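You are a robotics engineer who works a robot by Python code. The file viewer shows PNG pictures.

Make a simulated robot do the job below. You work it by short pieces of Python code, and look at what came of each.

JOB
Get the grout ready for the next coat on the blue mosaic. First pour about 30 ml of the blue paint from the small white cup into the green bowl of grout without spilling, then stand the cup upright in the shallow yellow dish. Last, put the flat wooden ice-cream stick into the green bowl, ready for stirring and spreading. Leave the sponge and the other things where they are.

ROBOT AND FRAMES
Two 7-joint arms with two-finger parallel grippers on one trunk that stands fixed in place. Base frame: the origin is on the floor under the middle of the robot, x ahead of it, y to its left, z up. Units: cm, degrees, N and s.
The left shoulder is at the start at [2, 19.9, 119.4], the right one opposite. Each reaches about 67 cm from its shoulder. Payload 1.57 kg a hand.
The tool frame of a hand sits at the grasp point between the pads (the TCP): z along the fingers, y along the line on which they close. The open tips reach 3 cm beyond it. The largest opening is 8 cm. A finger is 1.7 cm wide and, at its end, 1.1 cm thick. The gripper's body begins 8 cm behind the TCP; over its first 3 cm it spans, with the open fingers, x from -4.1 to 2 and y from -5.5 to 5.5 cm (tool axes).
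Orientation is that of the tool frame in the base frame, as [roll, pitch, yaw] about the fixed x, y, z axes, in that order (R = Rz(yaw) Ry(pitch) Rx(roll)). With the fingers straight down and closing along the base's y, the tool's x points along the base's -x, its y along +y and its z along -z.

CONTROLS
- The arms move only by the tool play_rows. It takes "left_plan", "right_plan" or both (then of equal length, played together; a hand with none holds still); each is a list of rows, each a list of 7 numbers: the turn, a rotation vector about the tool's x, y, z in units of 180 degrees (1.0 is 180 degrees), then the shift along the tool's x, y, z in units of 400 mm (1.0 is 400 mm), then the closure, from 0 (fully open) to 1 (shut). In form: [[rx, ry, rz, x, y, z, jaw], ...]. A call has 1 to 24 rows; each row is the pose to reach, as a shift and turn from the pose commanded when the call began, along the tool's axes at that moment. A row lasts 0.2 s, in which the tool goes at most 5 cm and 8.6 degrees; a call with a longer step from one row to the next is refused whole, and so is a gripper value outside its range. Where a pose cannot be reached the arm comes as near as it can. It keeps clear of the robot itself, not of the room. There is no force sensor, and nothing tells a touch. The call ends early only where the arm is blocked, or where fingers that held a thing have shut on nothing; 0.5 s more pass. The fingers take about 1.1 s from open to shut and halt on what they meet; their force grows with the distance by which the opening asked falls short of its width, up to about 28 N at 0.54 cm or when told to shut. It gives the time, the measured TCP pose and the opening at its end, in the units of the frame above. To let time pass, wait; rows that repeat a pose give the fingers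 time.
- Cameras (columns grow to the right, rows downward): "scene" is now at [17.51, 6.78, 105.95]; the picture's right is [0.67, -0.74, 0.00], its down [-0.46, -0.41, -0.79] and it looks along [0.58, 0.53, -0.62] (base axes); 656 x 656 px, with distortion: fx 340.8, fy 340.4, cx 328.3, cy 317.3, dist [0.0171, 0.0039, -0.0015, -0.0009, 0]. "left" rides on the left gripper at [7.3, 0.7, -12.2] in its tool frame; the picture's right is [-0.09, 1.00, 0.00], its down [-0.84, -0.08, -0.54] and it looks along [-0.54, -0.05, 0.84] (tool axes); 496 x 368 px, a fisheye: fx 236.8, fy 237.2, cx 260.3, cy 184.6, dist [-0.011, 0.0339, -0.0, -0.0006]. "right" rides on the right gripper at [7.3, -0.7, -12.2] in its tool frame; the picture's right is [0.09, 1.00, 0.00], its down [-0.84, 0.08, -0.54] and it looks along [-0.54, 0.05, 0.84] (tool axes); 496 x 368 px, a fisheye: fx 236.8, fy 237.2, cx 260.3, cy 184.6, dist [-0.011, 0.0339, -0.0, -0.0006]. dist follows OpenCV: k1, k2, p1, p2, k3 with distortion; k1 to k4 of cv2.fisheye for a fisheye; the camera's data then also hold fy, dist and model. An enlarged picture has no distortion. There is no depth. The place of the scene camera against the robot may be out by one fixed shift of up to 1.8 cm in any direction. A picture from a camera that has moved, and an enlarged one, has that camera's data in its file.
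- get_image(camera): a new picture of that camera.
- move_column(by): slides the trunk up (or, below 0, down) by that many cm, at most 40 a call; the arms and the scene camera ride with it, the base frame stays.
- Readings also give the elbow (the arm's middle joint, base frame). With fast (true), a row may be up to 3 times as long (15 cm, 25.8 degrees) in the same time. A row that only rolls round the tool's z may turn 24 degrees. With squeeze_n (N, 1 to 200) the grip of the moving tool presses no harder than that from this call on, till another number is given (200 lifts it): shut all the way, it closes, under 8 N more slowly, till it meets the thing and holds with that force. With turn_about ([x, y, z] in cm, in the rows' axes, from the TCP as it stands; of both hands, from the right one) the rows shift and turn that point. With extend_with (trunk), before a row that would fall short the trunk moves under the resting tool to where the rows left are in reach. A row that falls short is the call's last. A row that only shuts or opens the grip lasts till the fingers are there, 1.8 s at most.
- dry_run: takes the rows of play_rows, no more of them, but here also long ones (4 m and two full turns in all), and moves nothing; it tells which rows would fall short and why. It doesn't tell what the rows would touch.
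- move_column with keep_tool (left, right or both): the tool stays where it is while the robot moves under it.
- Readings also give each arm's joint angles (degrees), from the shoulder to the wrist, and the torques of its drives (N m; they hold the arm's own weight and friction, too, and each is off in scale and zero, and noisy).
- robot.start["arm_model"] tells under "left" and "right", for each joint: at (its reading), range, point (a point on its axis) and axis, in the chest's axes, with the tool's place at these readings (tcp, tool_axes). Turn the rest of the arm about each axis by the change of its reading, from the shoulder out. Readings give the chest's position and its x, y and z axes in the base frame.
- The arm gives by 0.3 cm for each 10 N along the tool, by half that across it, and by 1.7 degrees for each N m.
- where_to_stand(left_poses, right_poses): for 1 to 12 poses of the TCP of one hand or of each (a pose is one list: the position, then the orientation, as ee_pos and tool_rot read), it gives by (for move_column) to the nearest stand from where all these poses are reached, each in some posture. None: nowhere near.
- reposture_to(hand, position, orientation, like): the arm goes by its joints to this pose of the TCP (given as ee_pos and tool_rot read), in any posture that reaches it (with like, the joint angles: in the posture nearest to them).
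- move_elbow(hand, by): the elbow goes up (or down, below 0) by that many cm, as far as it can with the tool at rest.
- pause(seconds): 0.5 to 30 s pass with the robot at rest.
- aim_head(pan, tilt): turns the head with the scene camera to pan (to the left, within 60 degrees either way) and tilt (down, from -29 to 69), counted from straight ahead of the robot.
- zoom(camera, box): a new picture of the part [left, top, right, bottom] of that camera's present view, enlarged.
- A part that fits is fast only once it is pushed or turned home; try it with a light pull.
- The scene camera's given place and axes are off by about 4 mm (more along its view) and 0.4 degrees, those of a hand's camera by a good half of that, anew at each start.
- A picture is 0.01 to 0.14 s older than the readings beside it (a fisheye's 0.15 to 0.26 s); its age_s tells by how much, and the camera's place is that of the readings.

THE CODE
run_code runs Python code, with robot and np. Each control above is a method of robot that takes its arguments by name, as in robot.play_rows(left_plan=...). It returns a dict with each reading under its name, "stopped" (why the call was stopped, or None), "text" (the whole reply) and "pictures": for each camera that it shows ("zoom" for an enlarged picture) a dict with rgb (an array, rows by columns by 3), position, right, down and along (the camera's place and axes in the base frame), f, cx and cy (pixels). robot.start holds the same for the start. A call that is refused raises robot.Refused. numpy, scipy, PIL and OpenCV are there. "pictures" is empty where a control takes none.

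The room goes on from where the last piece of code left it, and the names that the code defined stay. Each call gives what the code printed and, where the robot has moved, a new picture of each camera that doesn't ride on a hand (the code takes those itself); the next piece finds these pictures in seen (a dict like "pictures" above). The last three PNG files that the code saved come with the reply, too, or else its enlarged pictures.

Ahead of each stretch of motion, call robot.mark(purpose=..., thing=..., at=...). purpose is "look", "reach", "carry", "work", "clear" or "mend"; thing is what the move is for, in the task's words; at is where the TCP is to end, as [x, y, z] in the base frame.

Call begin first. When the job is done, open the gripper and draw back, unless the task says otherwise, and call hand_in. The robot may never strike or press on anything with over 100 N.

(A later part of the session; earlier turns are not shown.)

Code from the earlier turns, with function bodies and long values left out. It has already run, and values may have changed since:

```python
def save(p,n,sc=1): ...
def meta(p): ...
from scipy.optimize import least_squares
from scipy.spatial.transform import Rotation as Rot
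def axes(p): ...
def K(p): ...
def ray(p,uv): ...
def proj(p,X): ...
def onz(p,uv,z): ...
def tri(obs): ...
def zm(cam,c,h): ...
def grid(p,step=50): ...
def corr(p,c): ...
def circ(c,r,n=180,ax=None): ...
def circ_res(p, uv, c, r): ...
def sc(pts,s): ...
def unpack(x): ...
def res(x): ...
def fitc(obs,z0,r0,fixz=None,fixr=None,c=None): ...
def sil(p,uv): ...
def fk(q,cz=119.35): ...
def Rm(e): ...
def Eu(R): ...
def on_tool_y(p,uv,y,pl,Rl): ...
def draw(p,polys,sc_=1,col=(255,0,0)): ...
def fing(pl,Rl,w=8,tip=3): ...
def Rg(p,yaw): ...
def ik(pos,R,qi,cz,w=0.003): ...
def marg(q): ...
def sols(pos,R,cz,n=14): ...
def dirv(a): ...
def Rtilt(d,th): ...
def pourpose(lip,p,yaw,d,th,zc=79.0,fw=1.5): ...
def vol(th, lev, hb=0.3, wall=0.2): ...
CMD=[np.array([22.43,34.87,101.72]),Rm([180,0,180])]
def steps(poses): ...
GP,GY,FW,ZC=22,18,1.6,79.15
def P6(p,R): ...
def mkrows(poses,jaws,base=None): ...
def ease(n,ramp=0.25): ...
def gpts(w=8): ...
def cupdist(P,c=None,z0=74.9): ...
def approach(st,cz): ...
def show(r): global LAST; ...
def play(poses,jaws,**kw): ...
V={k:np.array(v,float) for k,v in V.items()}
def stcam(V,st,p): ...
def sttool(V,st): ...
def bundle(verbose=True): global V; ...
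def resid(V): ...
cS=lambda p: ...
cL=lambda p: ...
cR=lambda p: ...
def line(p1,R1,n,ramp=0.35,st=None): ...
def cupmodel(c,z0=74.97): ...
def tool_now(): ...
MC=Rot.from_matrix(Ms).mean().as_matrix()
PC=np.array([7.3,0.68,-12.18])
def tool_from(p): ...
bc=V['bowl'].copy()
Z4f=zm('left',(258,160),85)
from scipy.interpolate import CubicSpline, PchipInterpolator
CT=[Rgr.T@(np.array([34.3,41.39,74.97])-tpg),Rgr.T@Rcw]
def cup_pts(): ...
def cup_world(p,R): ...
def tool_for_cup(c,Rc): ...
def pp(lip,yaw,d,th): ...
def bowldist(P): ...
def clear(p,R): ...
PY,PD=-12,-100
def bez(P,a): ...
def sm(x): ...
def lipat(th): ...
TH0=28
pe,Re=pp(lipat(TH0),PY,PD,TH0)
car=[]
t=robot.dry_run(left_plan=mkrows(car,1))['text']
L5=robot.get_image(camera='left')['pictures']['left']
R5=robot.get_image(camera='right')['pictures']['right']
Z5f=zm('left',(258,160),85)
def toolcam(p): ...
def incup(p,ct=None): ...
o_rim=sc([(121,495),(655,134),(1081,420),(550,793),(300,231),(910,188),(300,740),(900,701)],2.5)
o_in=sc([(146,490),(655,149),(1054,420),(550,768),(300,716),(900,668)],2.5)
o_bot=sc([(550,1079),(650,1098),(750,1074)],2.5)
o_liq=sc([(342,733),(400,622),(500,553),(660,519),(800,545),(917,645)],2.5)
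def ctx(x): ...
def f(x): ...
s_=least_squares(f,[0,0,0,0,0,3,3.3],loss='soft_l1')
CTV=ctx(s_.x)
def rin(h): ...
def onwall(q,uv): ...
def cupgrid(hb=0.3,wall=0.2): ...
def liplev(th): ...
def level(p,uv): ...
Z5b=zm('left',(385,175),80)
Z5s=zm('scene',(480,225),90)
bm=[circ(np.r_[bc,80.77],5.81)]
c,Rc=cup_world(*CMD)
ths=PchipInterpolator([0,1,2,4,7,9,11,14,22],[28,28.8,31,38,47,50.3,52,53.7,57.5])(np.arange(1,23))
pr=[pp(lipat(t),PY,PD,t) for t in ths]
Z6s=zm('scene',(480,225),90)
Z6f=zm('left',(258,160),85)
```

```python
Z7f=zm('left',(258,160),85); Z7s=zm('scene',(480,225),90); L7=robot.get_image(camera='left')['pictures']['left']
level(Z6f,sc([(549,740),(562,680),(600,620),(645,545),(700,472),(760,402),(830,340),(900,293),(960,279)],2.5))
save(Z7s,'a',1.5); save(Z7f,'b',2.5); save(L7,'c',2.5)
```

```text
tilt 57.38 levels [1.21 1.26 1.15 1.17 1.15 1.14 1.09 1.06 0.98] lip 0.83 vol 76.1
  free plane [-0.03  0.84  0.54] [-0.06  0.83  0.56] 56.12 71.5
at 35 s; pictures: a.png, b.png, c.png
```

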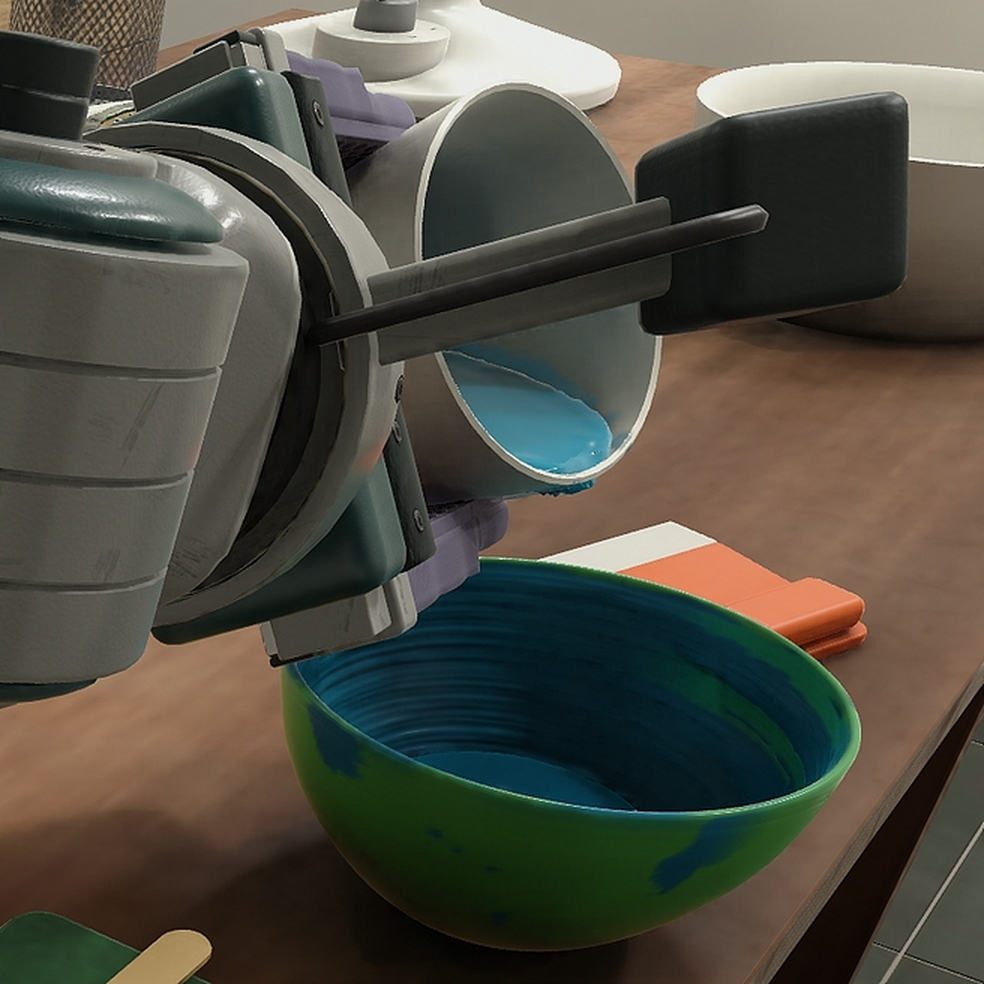

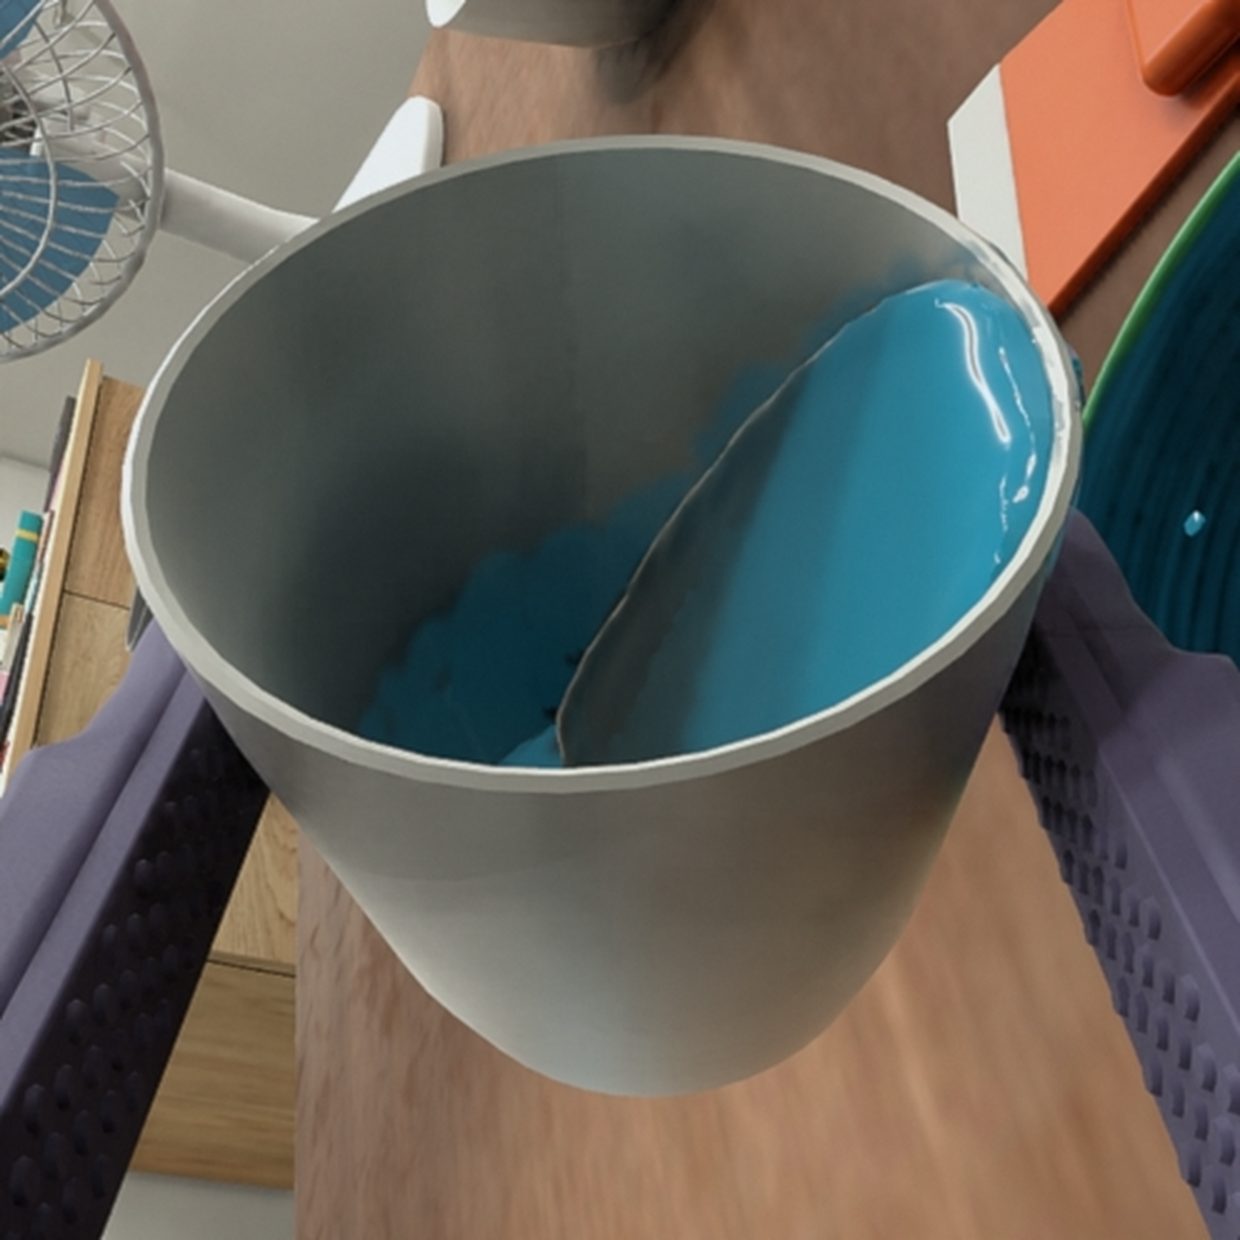

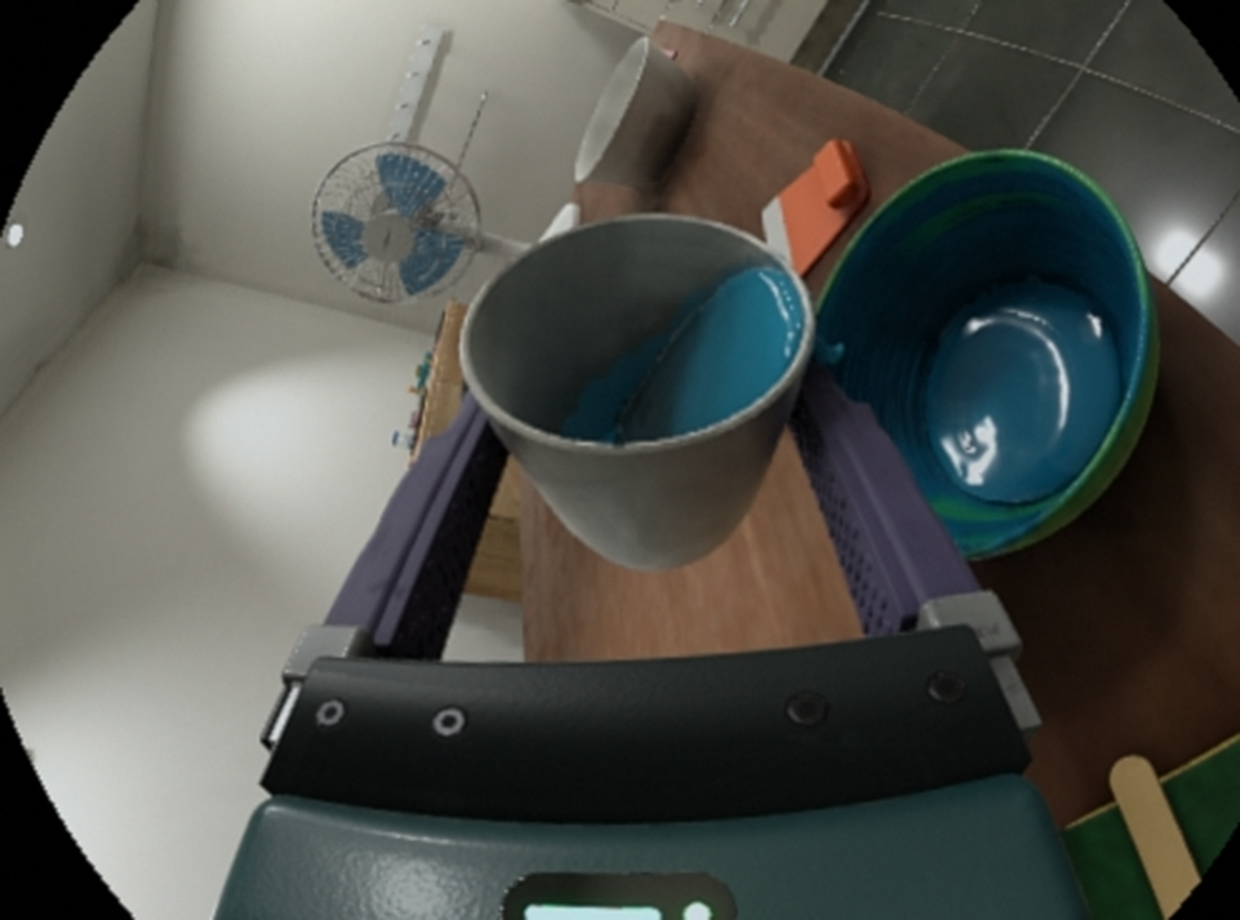

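```python
Z8b=zm('left',(400,145),85); Z8f=zm('left',(258,160),85)
def lipat(th): return np.r_[bc,np.interp(th,[0,20,35,45,52,60,66],[90.6,88.8,87.2,86.1,85.4,84.8,84.6])]-np.interp(th,[0,45,52,57.5,62,66],[5,1.1,0.7,0.7,0.2,0.2])*dirv(PD)
r=play([pp(lipat(t),PY,PD,t) for t in 57.5+5*ease(7,0.3)],1)
Z9s=zm('scene',(480,225),90)
save(Z9s,'a',1.5); save(Z8b,'b',2.5); save(Z8f,'c',2.5)
level(Z7f,sc([(558,735),(572,685),(603,625),(652,545),(708,472),(768,402),(838,335),(900,293)],2.5))
```

```text
stopped None t 41.8 pos [56.72, 21.15, 86.97] rot [-103.2, -24.7, -75.5] w 7.26 q [43.7, 28.4, -63.0, 71.5, -32.5, -45.1, -150.6] tq [11.0, 0.87, 3.95, 2.6, -0.67, -0.18, -0.05] chest [-0.06, -0.05, 112.44]
  cmd [56.71 21.18 87.04] dpos [ 0.01 -0.03 -0.07] drot [-0.17  0.32  0.02]
tilt 57.39 levels [1.11 1.09 1.08 1.1  1.08 1.08 1.08 1.06] lip 0.83 vol 72.7
  free plane [-0.03  0.84  0.54] [-0.02  0.84  0.54] 57.13 73.3
at 43 s; pictures: scene, a.png, b.png, c.png
```

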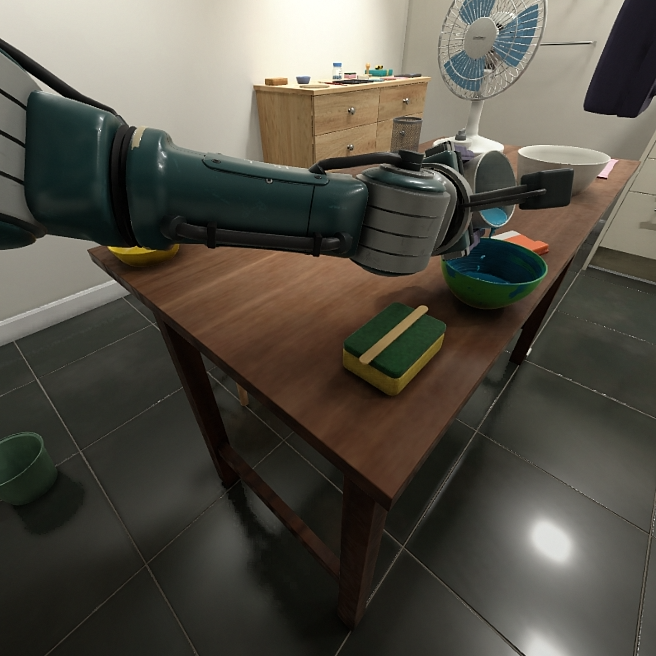

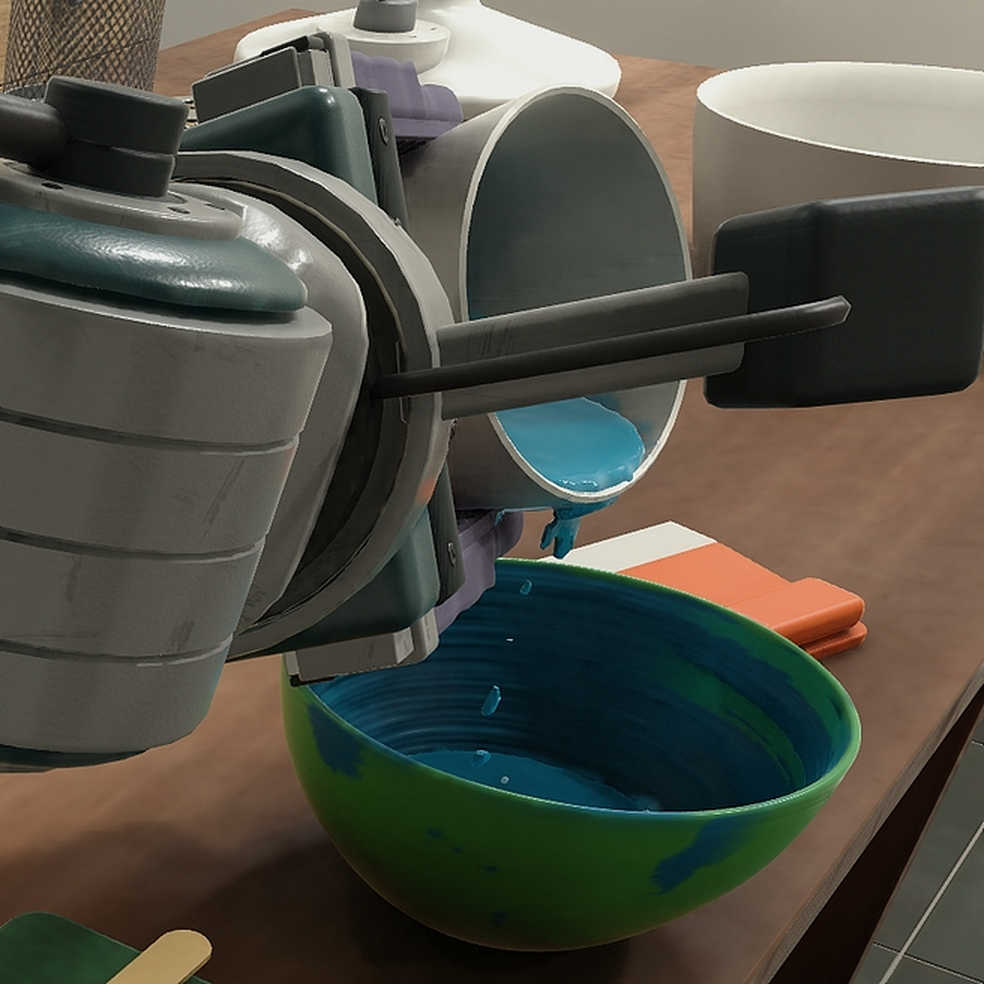

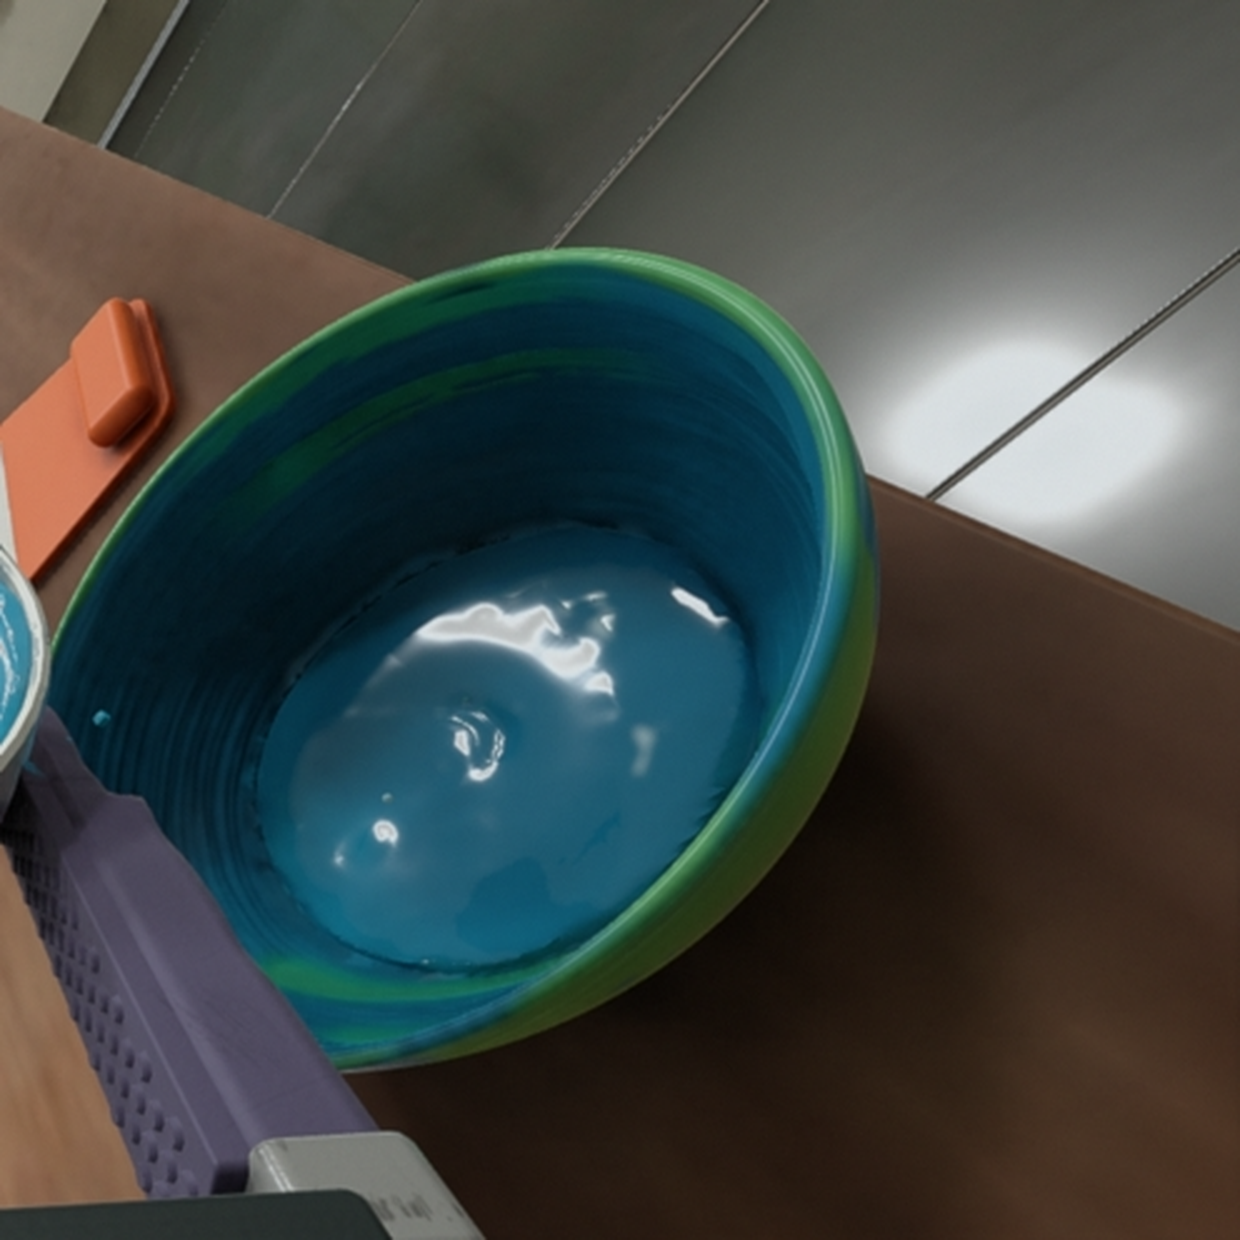

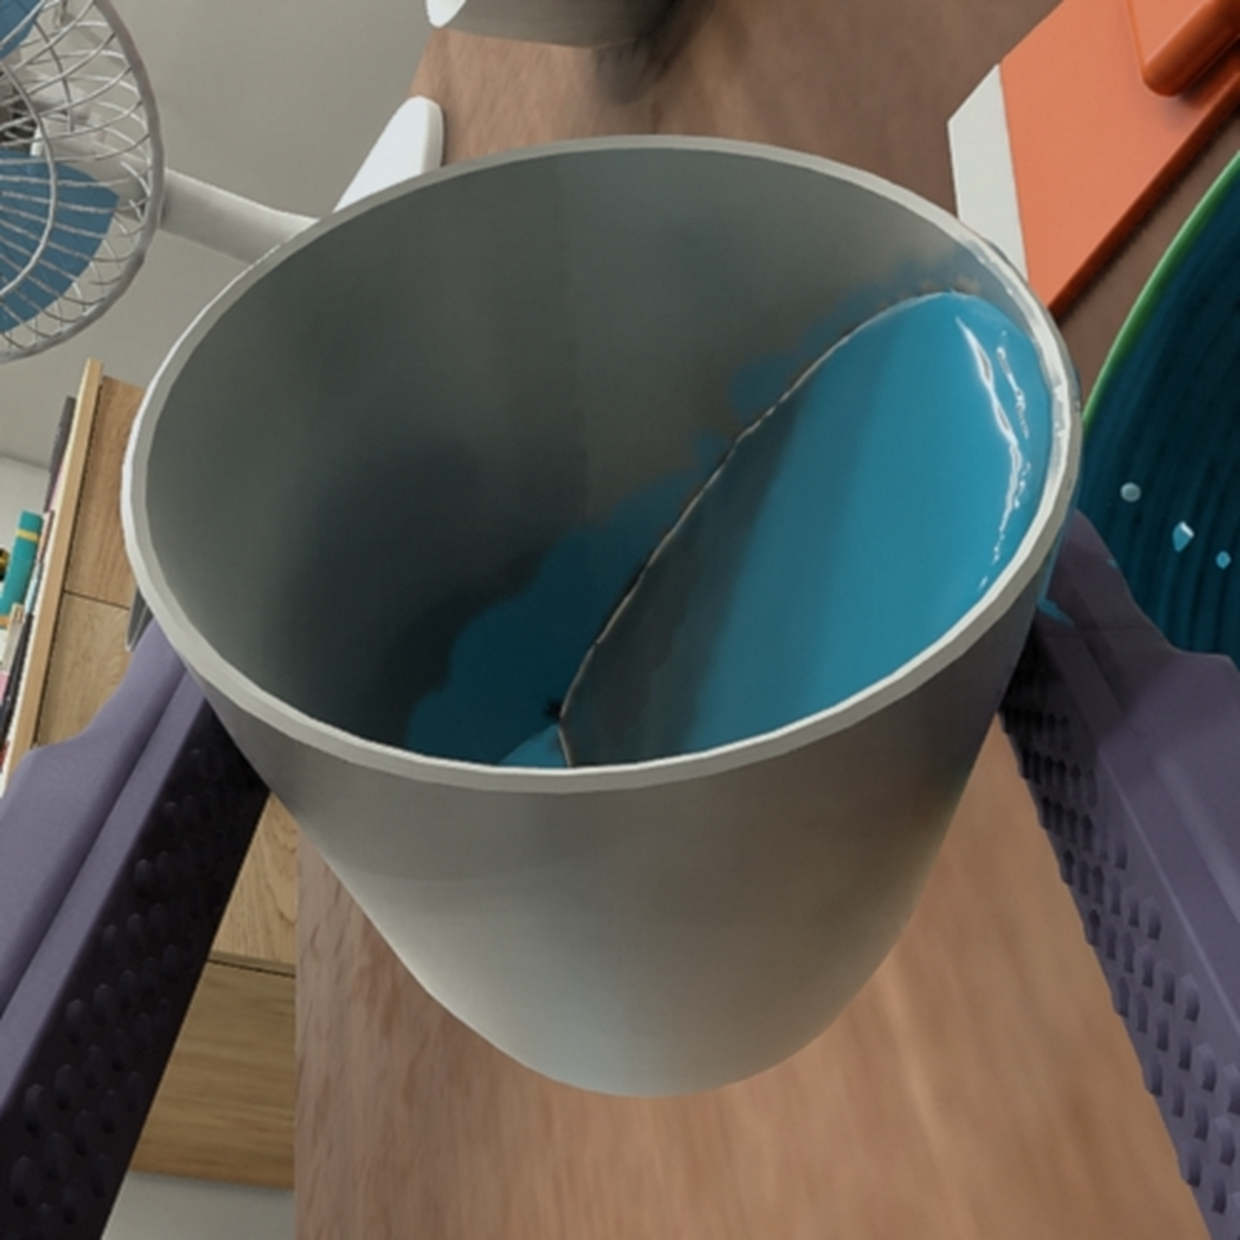

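```python
Z10f=zm('left',(258,160),85); Z10b=zm('left',(400,145),85); Z10s=zm('scene',(470,260),90)
level(Z8f,sc([(561,720),(575,685),(612,620),(660,545),(712,472),(778,402),(848,335),(910,301)],2.5))
q=incup(Z8f,CTV)
for h in (0.2,0.3,0.5,0.7): print(h,np.linalg.norm(onz(q,sc([(500,762),(530,740),(556,727)],2.5),h)[:,:2],axis=1),rin(h))
save(Z10s,'a',1.5); save(Z10b,'b',2.5); save(Z10f,'c',2.5)
```

```text
tilt 57.39 levels [1.07 1.05 1.   1.01 1.04 1.01 1.03 0.98] lip 0.83 vol 69.9
  free plane [-0.03  0.84  0.54] [-0.02  0.84  0.54] 56.99 71.3
0.2 [2.74 2.73 2.71] 2.7769230769230773
0.3 [2.67 2.66 2.63] 2.8053846153846154
0.5 [2.55 2.51 2.48] 2.8623076923076924
0.7 [2.42 2.37 2.33] 2.919230769230769
at 48 s; pictures: a.png, b.png, c.png
```

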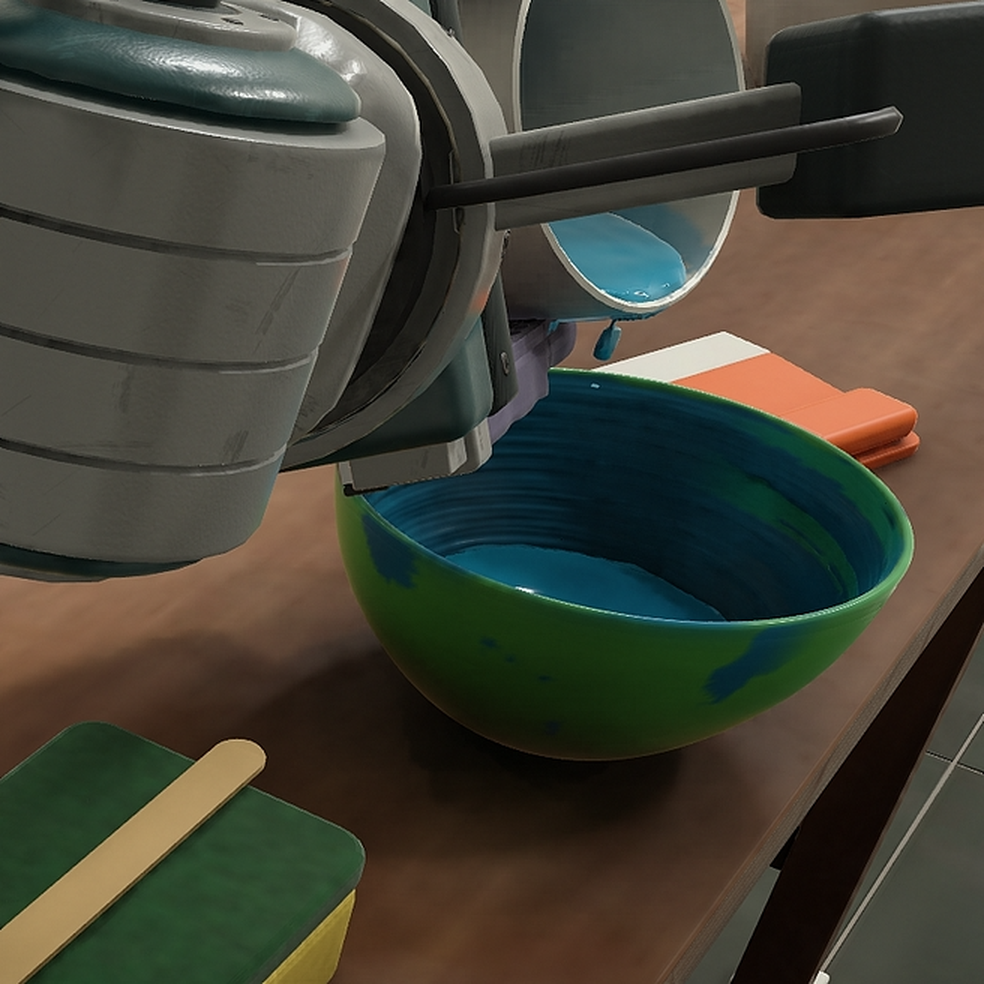

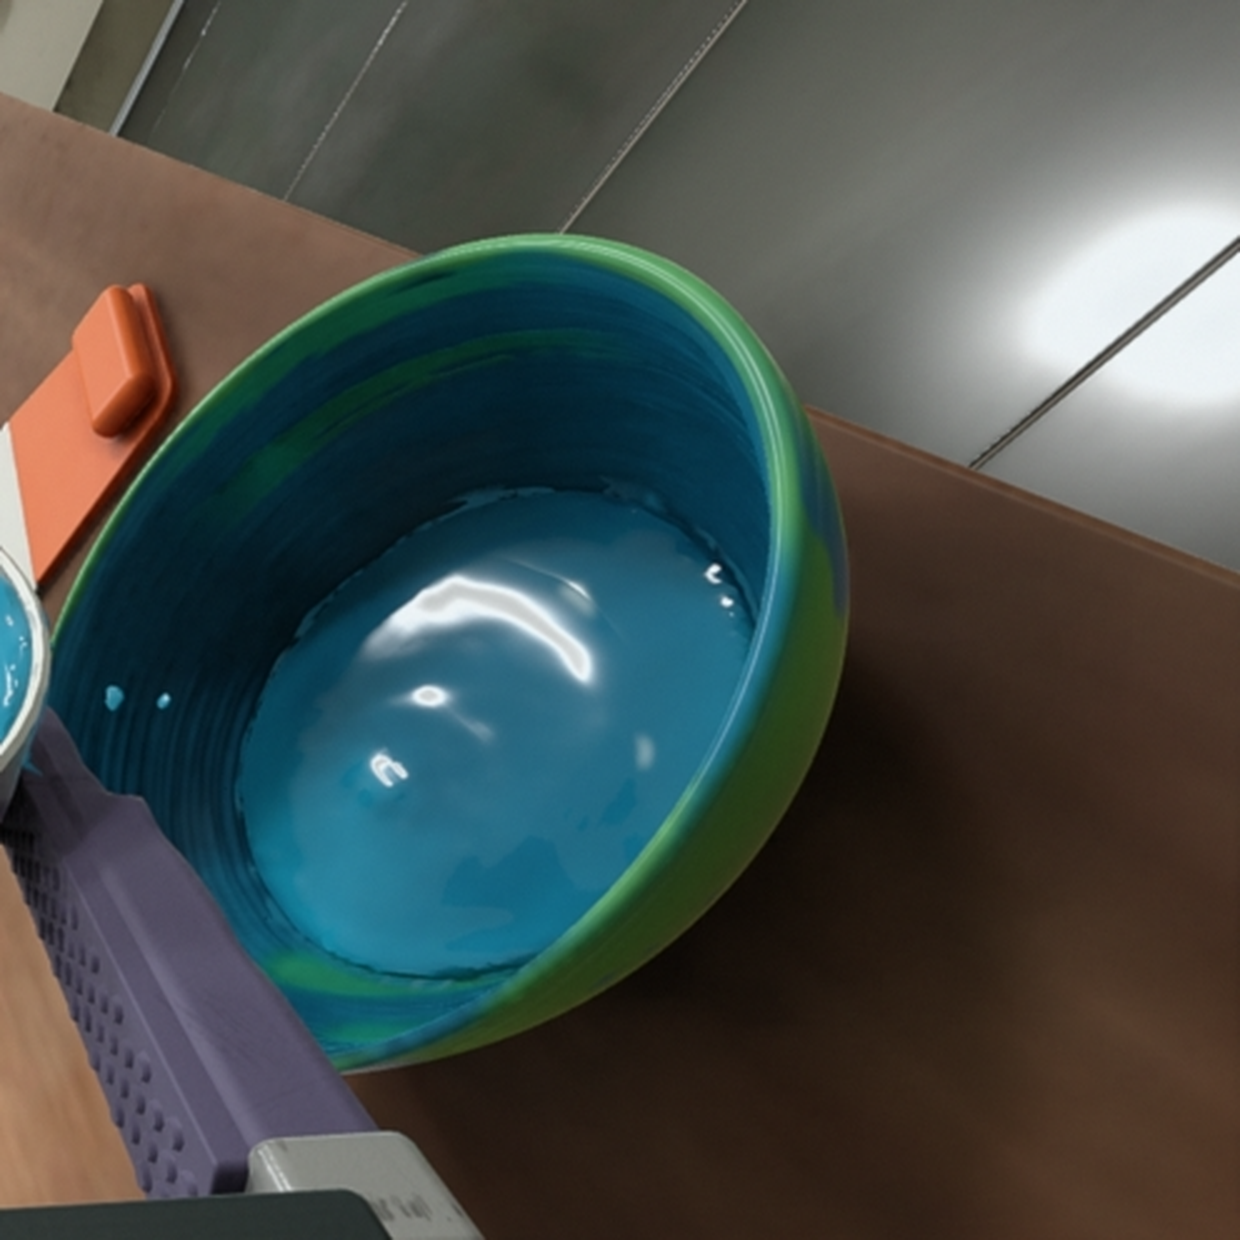

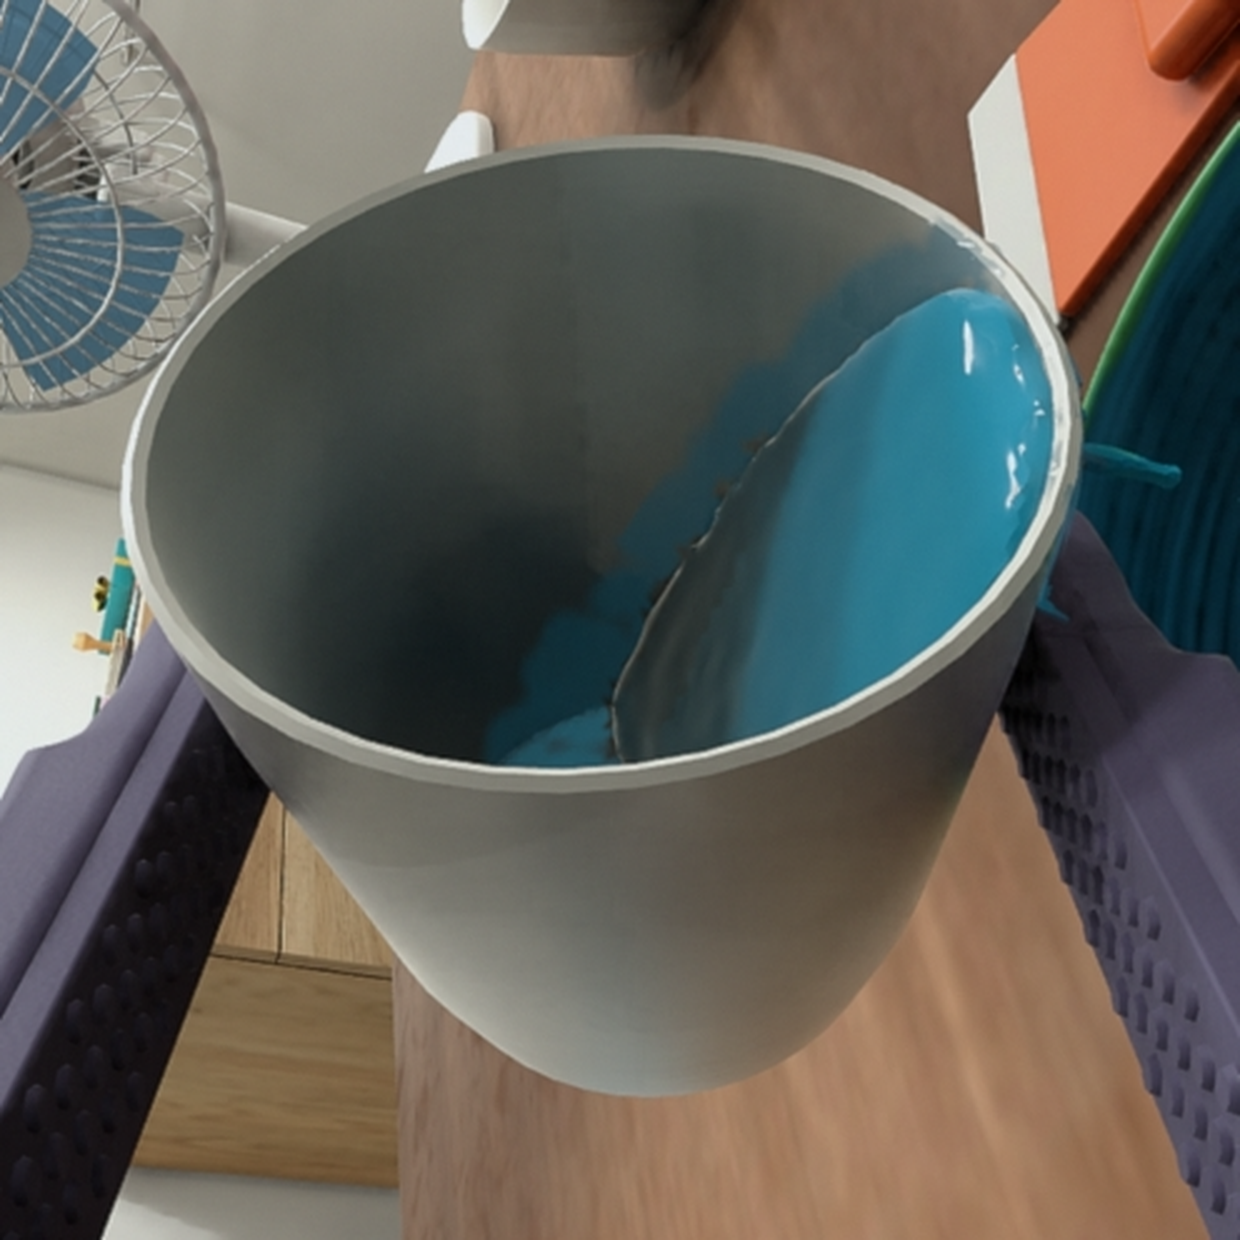

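```python
uv=sc([(613,700),(627,660),(652,608),(695,548),(745,472),(803,402),(880,333),(930,300)],2.5)
P=level(Z10f,uv); n=(tool_from(Z10f)[1]@CTV[1]).T@[0,0,1]; thm=np.degrees(np.arccos(n[2])); Vn=vol(thm,np.median(P@n))
TT=np.arange(40,72,1.0); CAP=np.array([vol(t,liplev(t)) for t in TT]); AR=np.array([(vol(t,liplev(t)+0.25)-vol(t,liplev(t)))/0.25 for t in TT])
def flow(Vv,ths,k):
    for t in ths:
        h=max(0,(Vv-np.interp(t,TT,CAP))/np.interp(t,TT,AR)); Vv-=0.2*k*h*h
    return Vv
seq=[57.4]*3+list(57.4+(thm-57.4)*ease(7,.3))+[thm]*27
ks=np.arange(6,30,0.5); k=ks[np.argmin([abs(flow(69.9,seq,k)-Vn) for k in ks])]; k2=(k+10.3)/2
Vnow=flow(Vn,[thm]*28,k2); print('k',k,'Vn',Vn,'Vnow',Vnow)
best=None
for top in np.arange(62.5,66.1,0.25):
    for hold in range(0,12):
        th=(list(62.5+(top-62.5)*ease(hold,0.4)) if hold>=3 else [])+list(top+(45-top)*ease(9,0.4))
        if hold<3 and top>62.5: continue
        Ve=flow(Vnow,np.array(th)+thm-62.5,k2); cost=abs(Ve-49.5)+0.03*hold+0.3*(top-62.5)
        if best is None or cost<best[0]: best=(cost,top,hold,Ve,th)
print(best[:4])
def lipback(th): return np.r_[bc,lipat(th)[2]]-np.interp(th,[0,45,62],[3,0.2,0.2])*dirv(PD)
r=play([pp(lipback(t),PY,PD,t) for t in best[4]],1)
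Z11s=zm('scene',(470,260),90); save(Z11s,'a',1.5)
```

```text
tilt 62.38 levels [0.46 0.48 0.48 0.4  0.41 0.37 0.3  0.27] lip 0.1 vol 56.5
  free plane [-0.03  0.89  0.46] [-0.09  0.87  0.48] 61.27 49.4
k 11.0 Vn 56.484142764582934 Vnow 52.52210650903733
(np.float64(1.2337837119379418), np.float64(65.5), 11, np.float64(49.49621628806206))
stopped None t 56.2 pos [56.76, 21.64, 87.13] rot [-111.9, -40.1, -70.8] w 7.26 q [43.0, 31.7, -58.8, 74.7, -21.4, -39.3, -145.4] tq [10.43, 1.5, 4.11, 2.85, -0.64, 0.05, -0.04] chest [-0.05, -0.05, 112.44]
  cmd [56.79 21.67 87.04] dpos [-0.03 -0.03  0.09] drot [ 0.22 -0.13 -0.02]
at 57 s; pictures: scene, a.png
```

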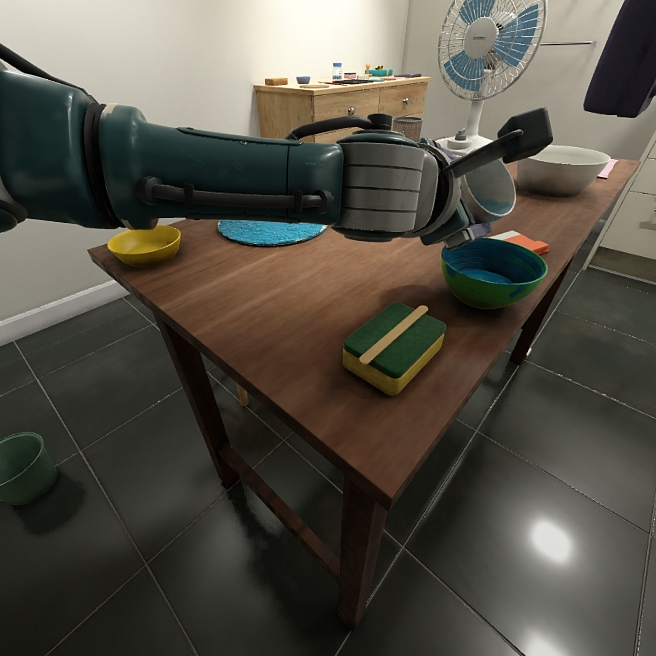

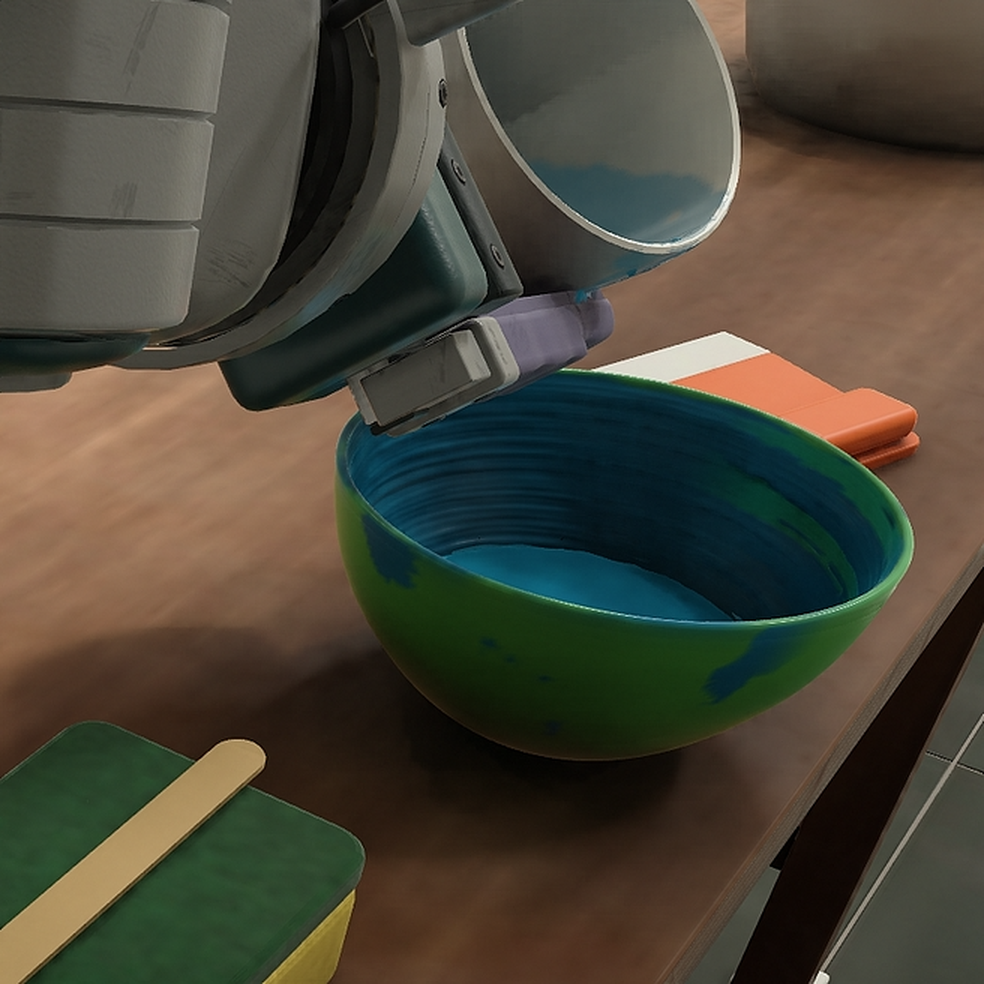

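```python
Z12f=zm('left',(258,160),85); Z12b=zm('left',(385,160),90); Z12s=zm('scene',(475,240),55)
save(Z12s,'a',1.5); save(Z12b,'b',2.5); save(Z12f,'c',2.5)
```

```text
at 60 s; pictures: a.png, b.png, c.png
```

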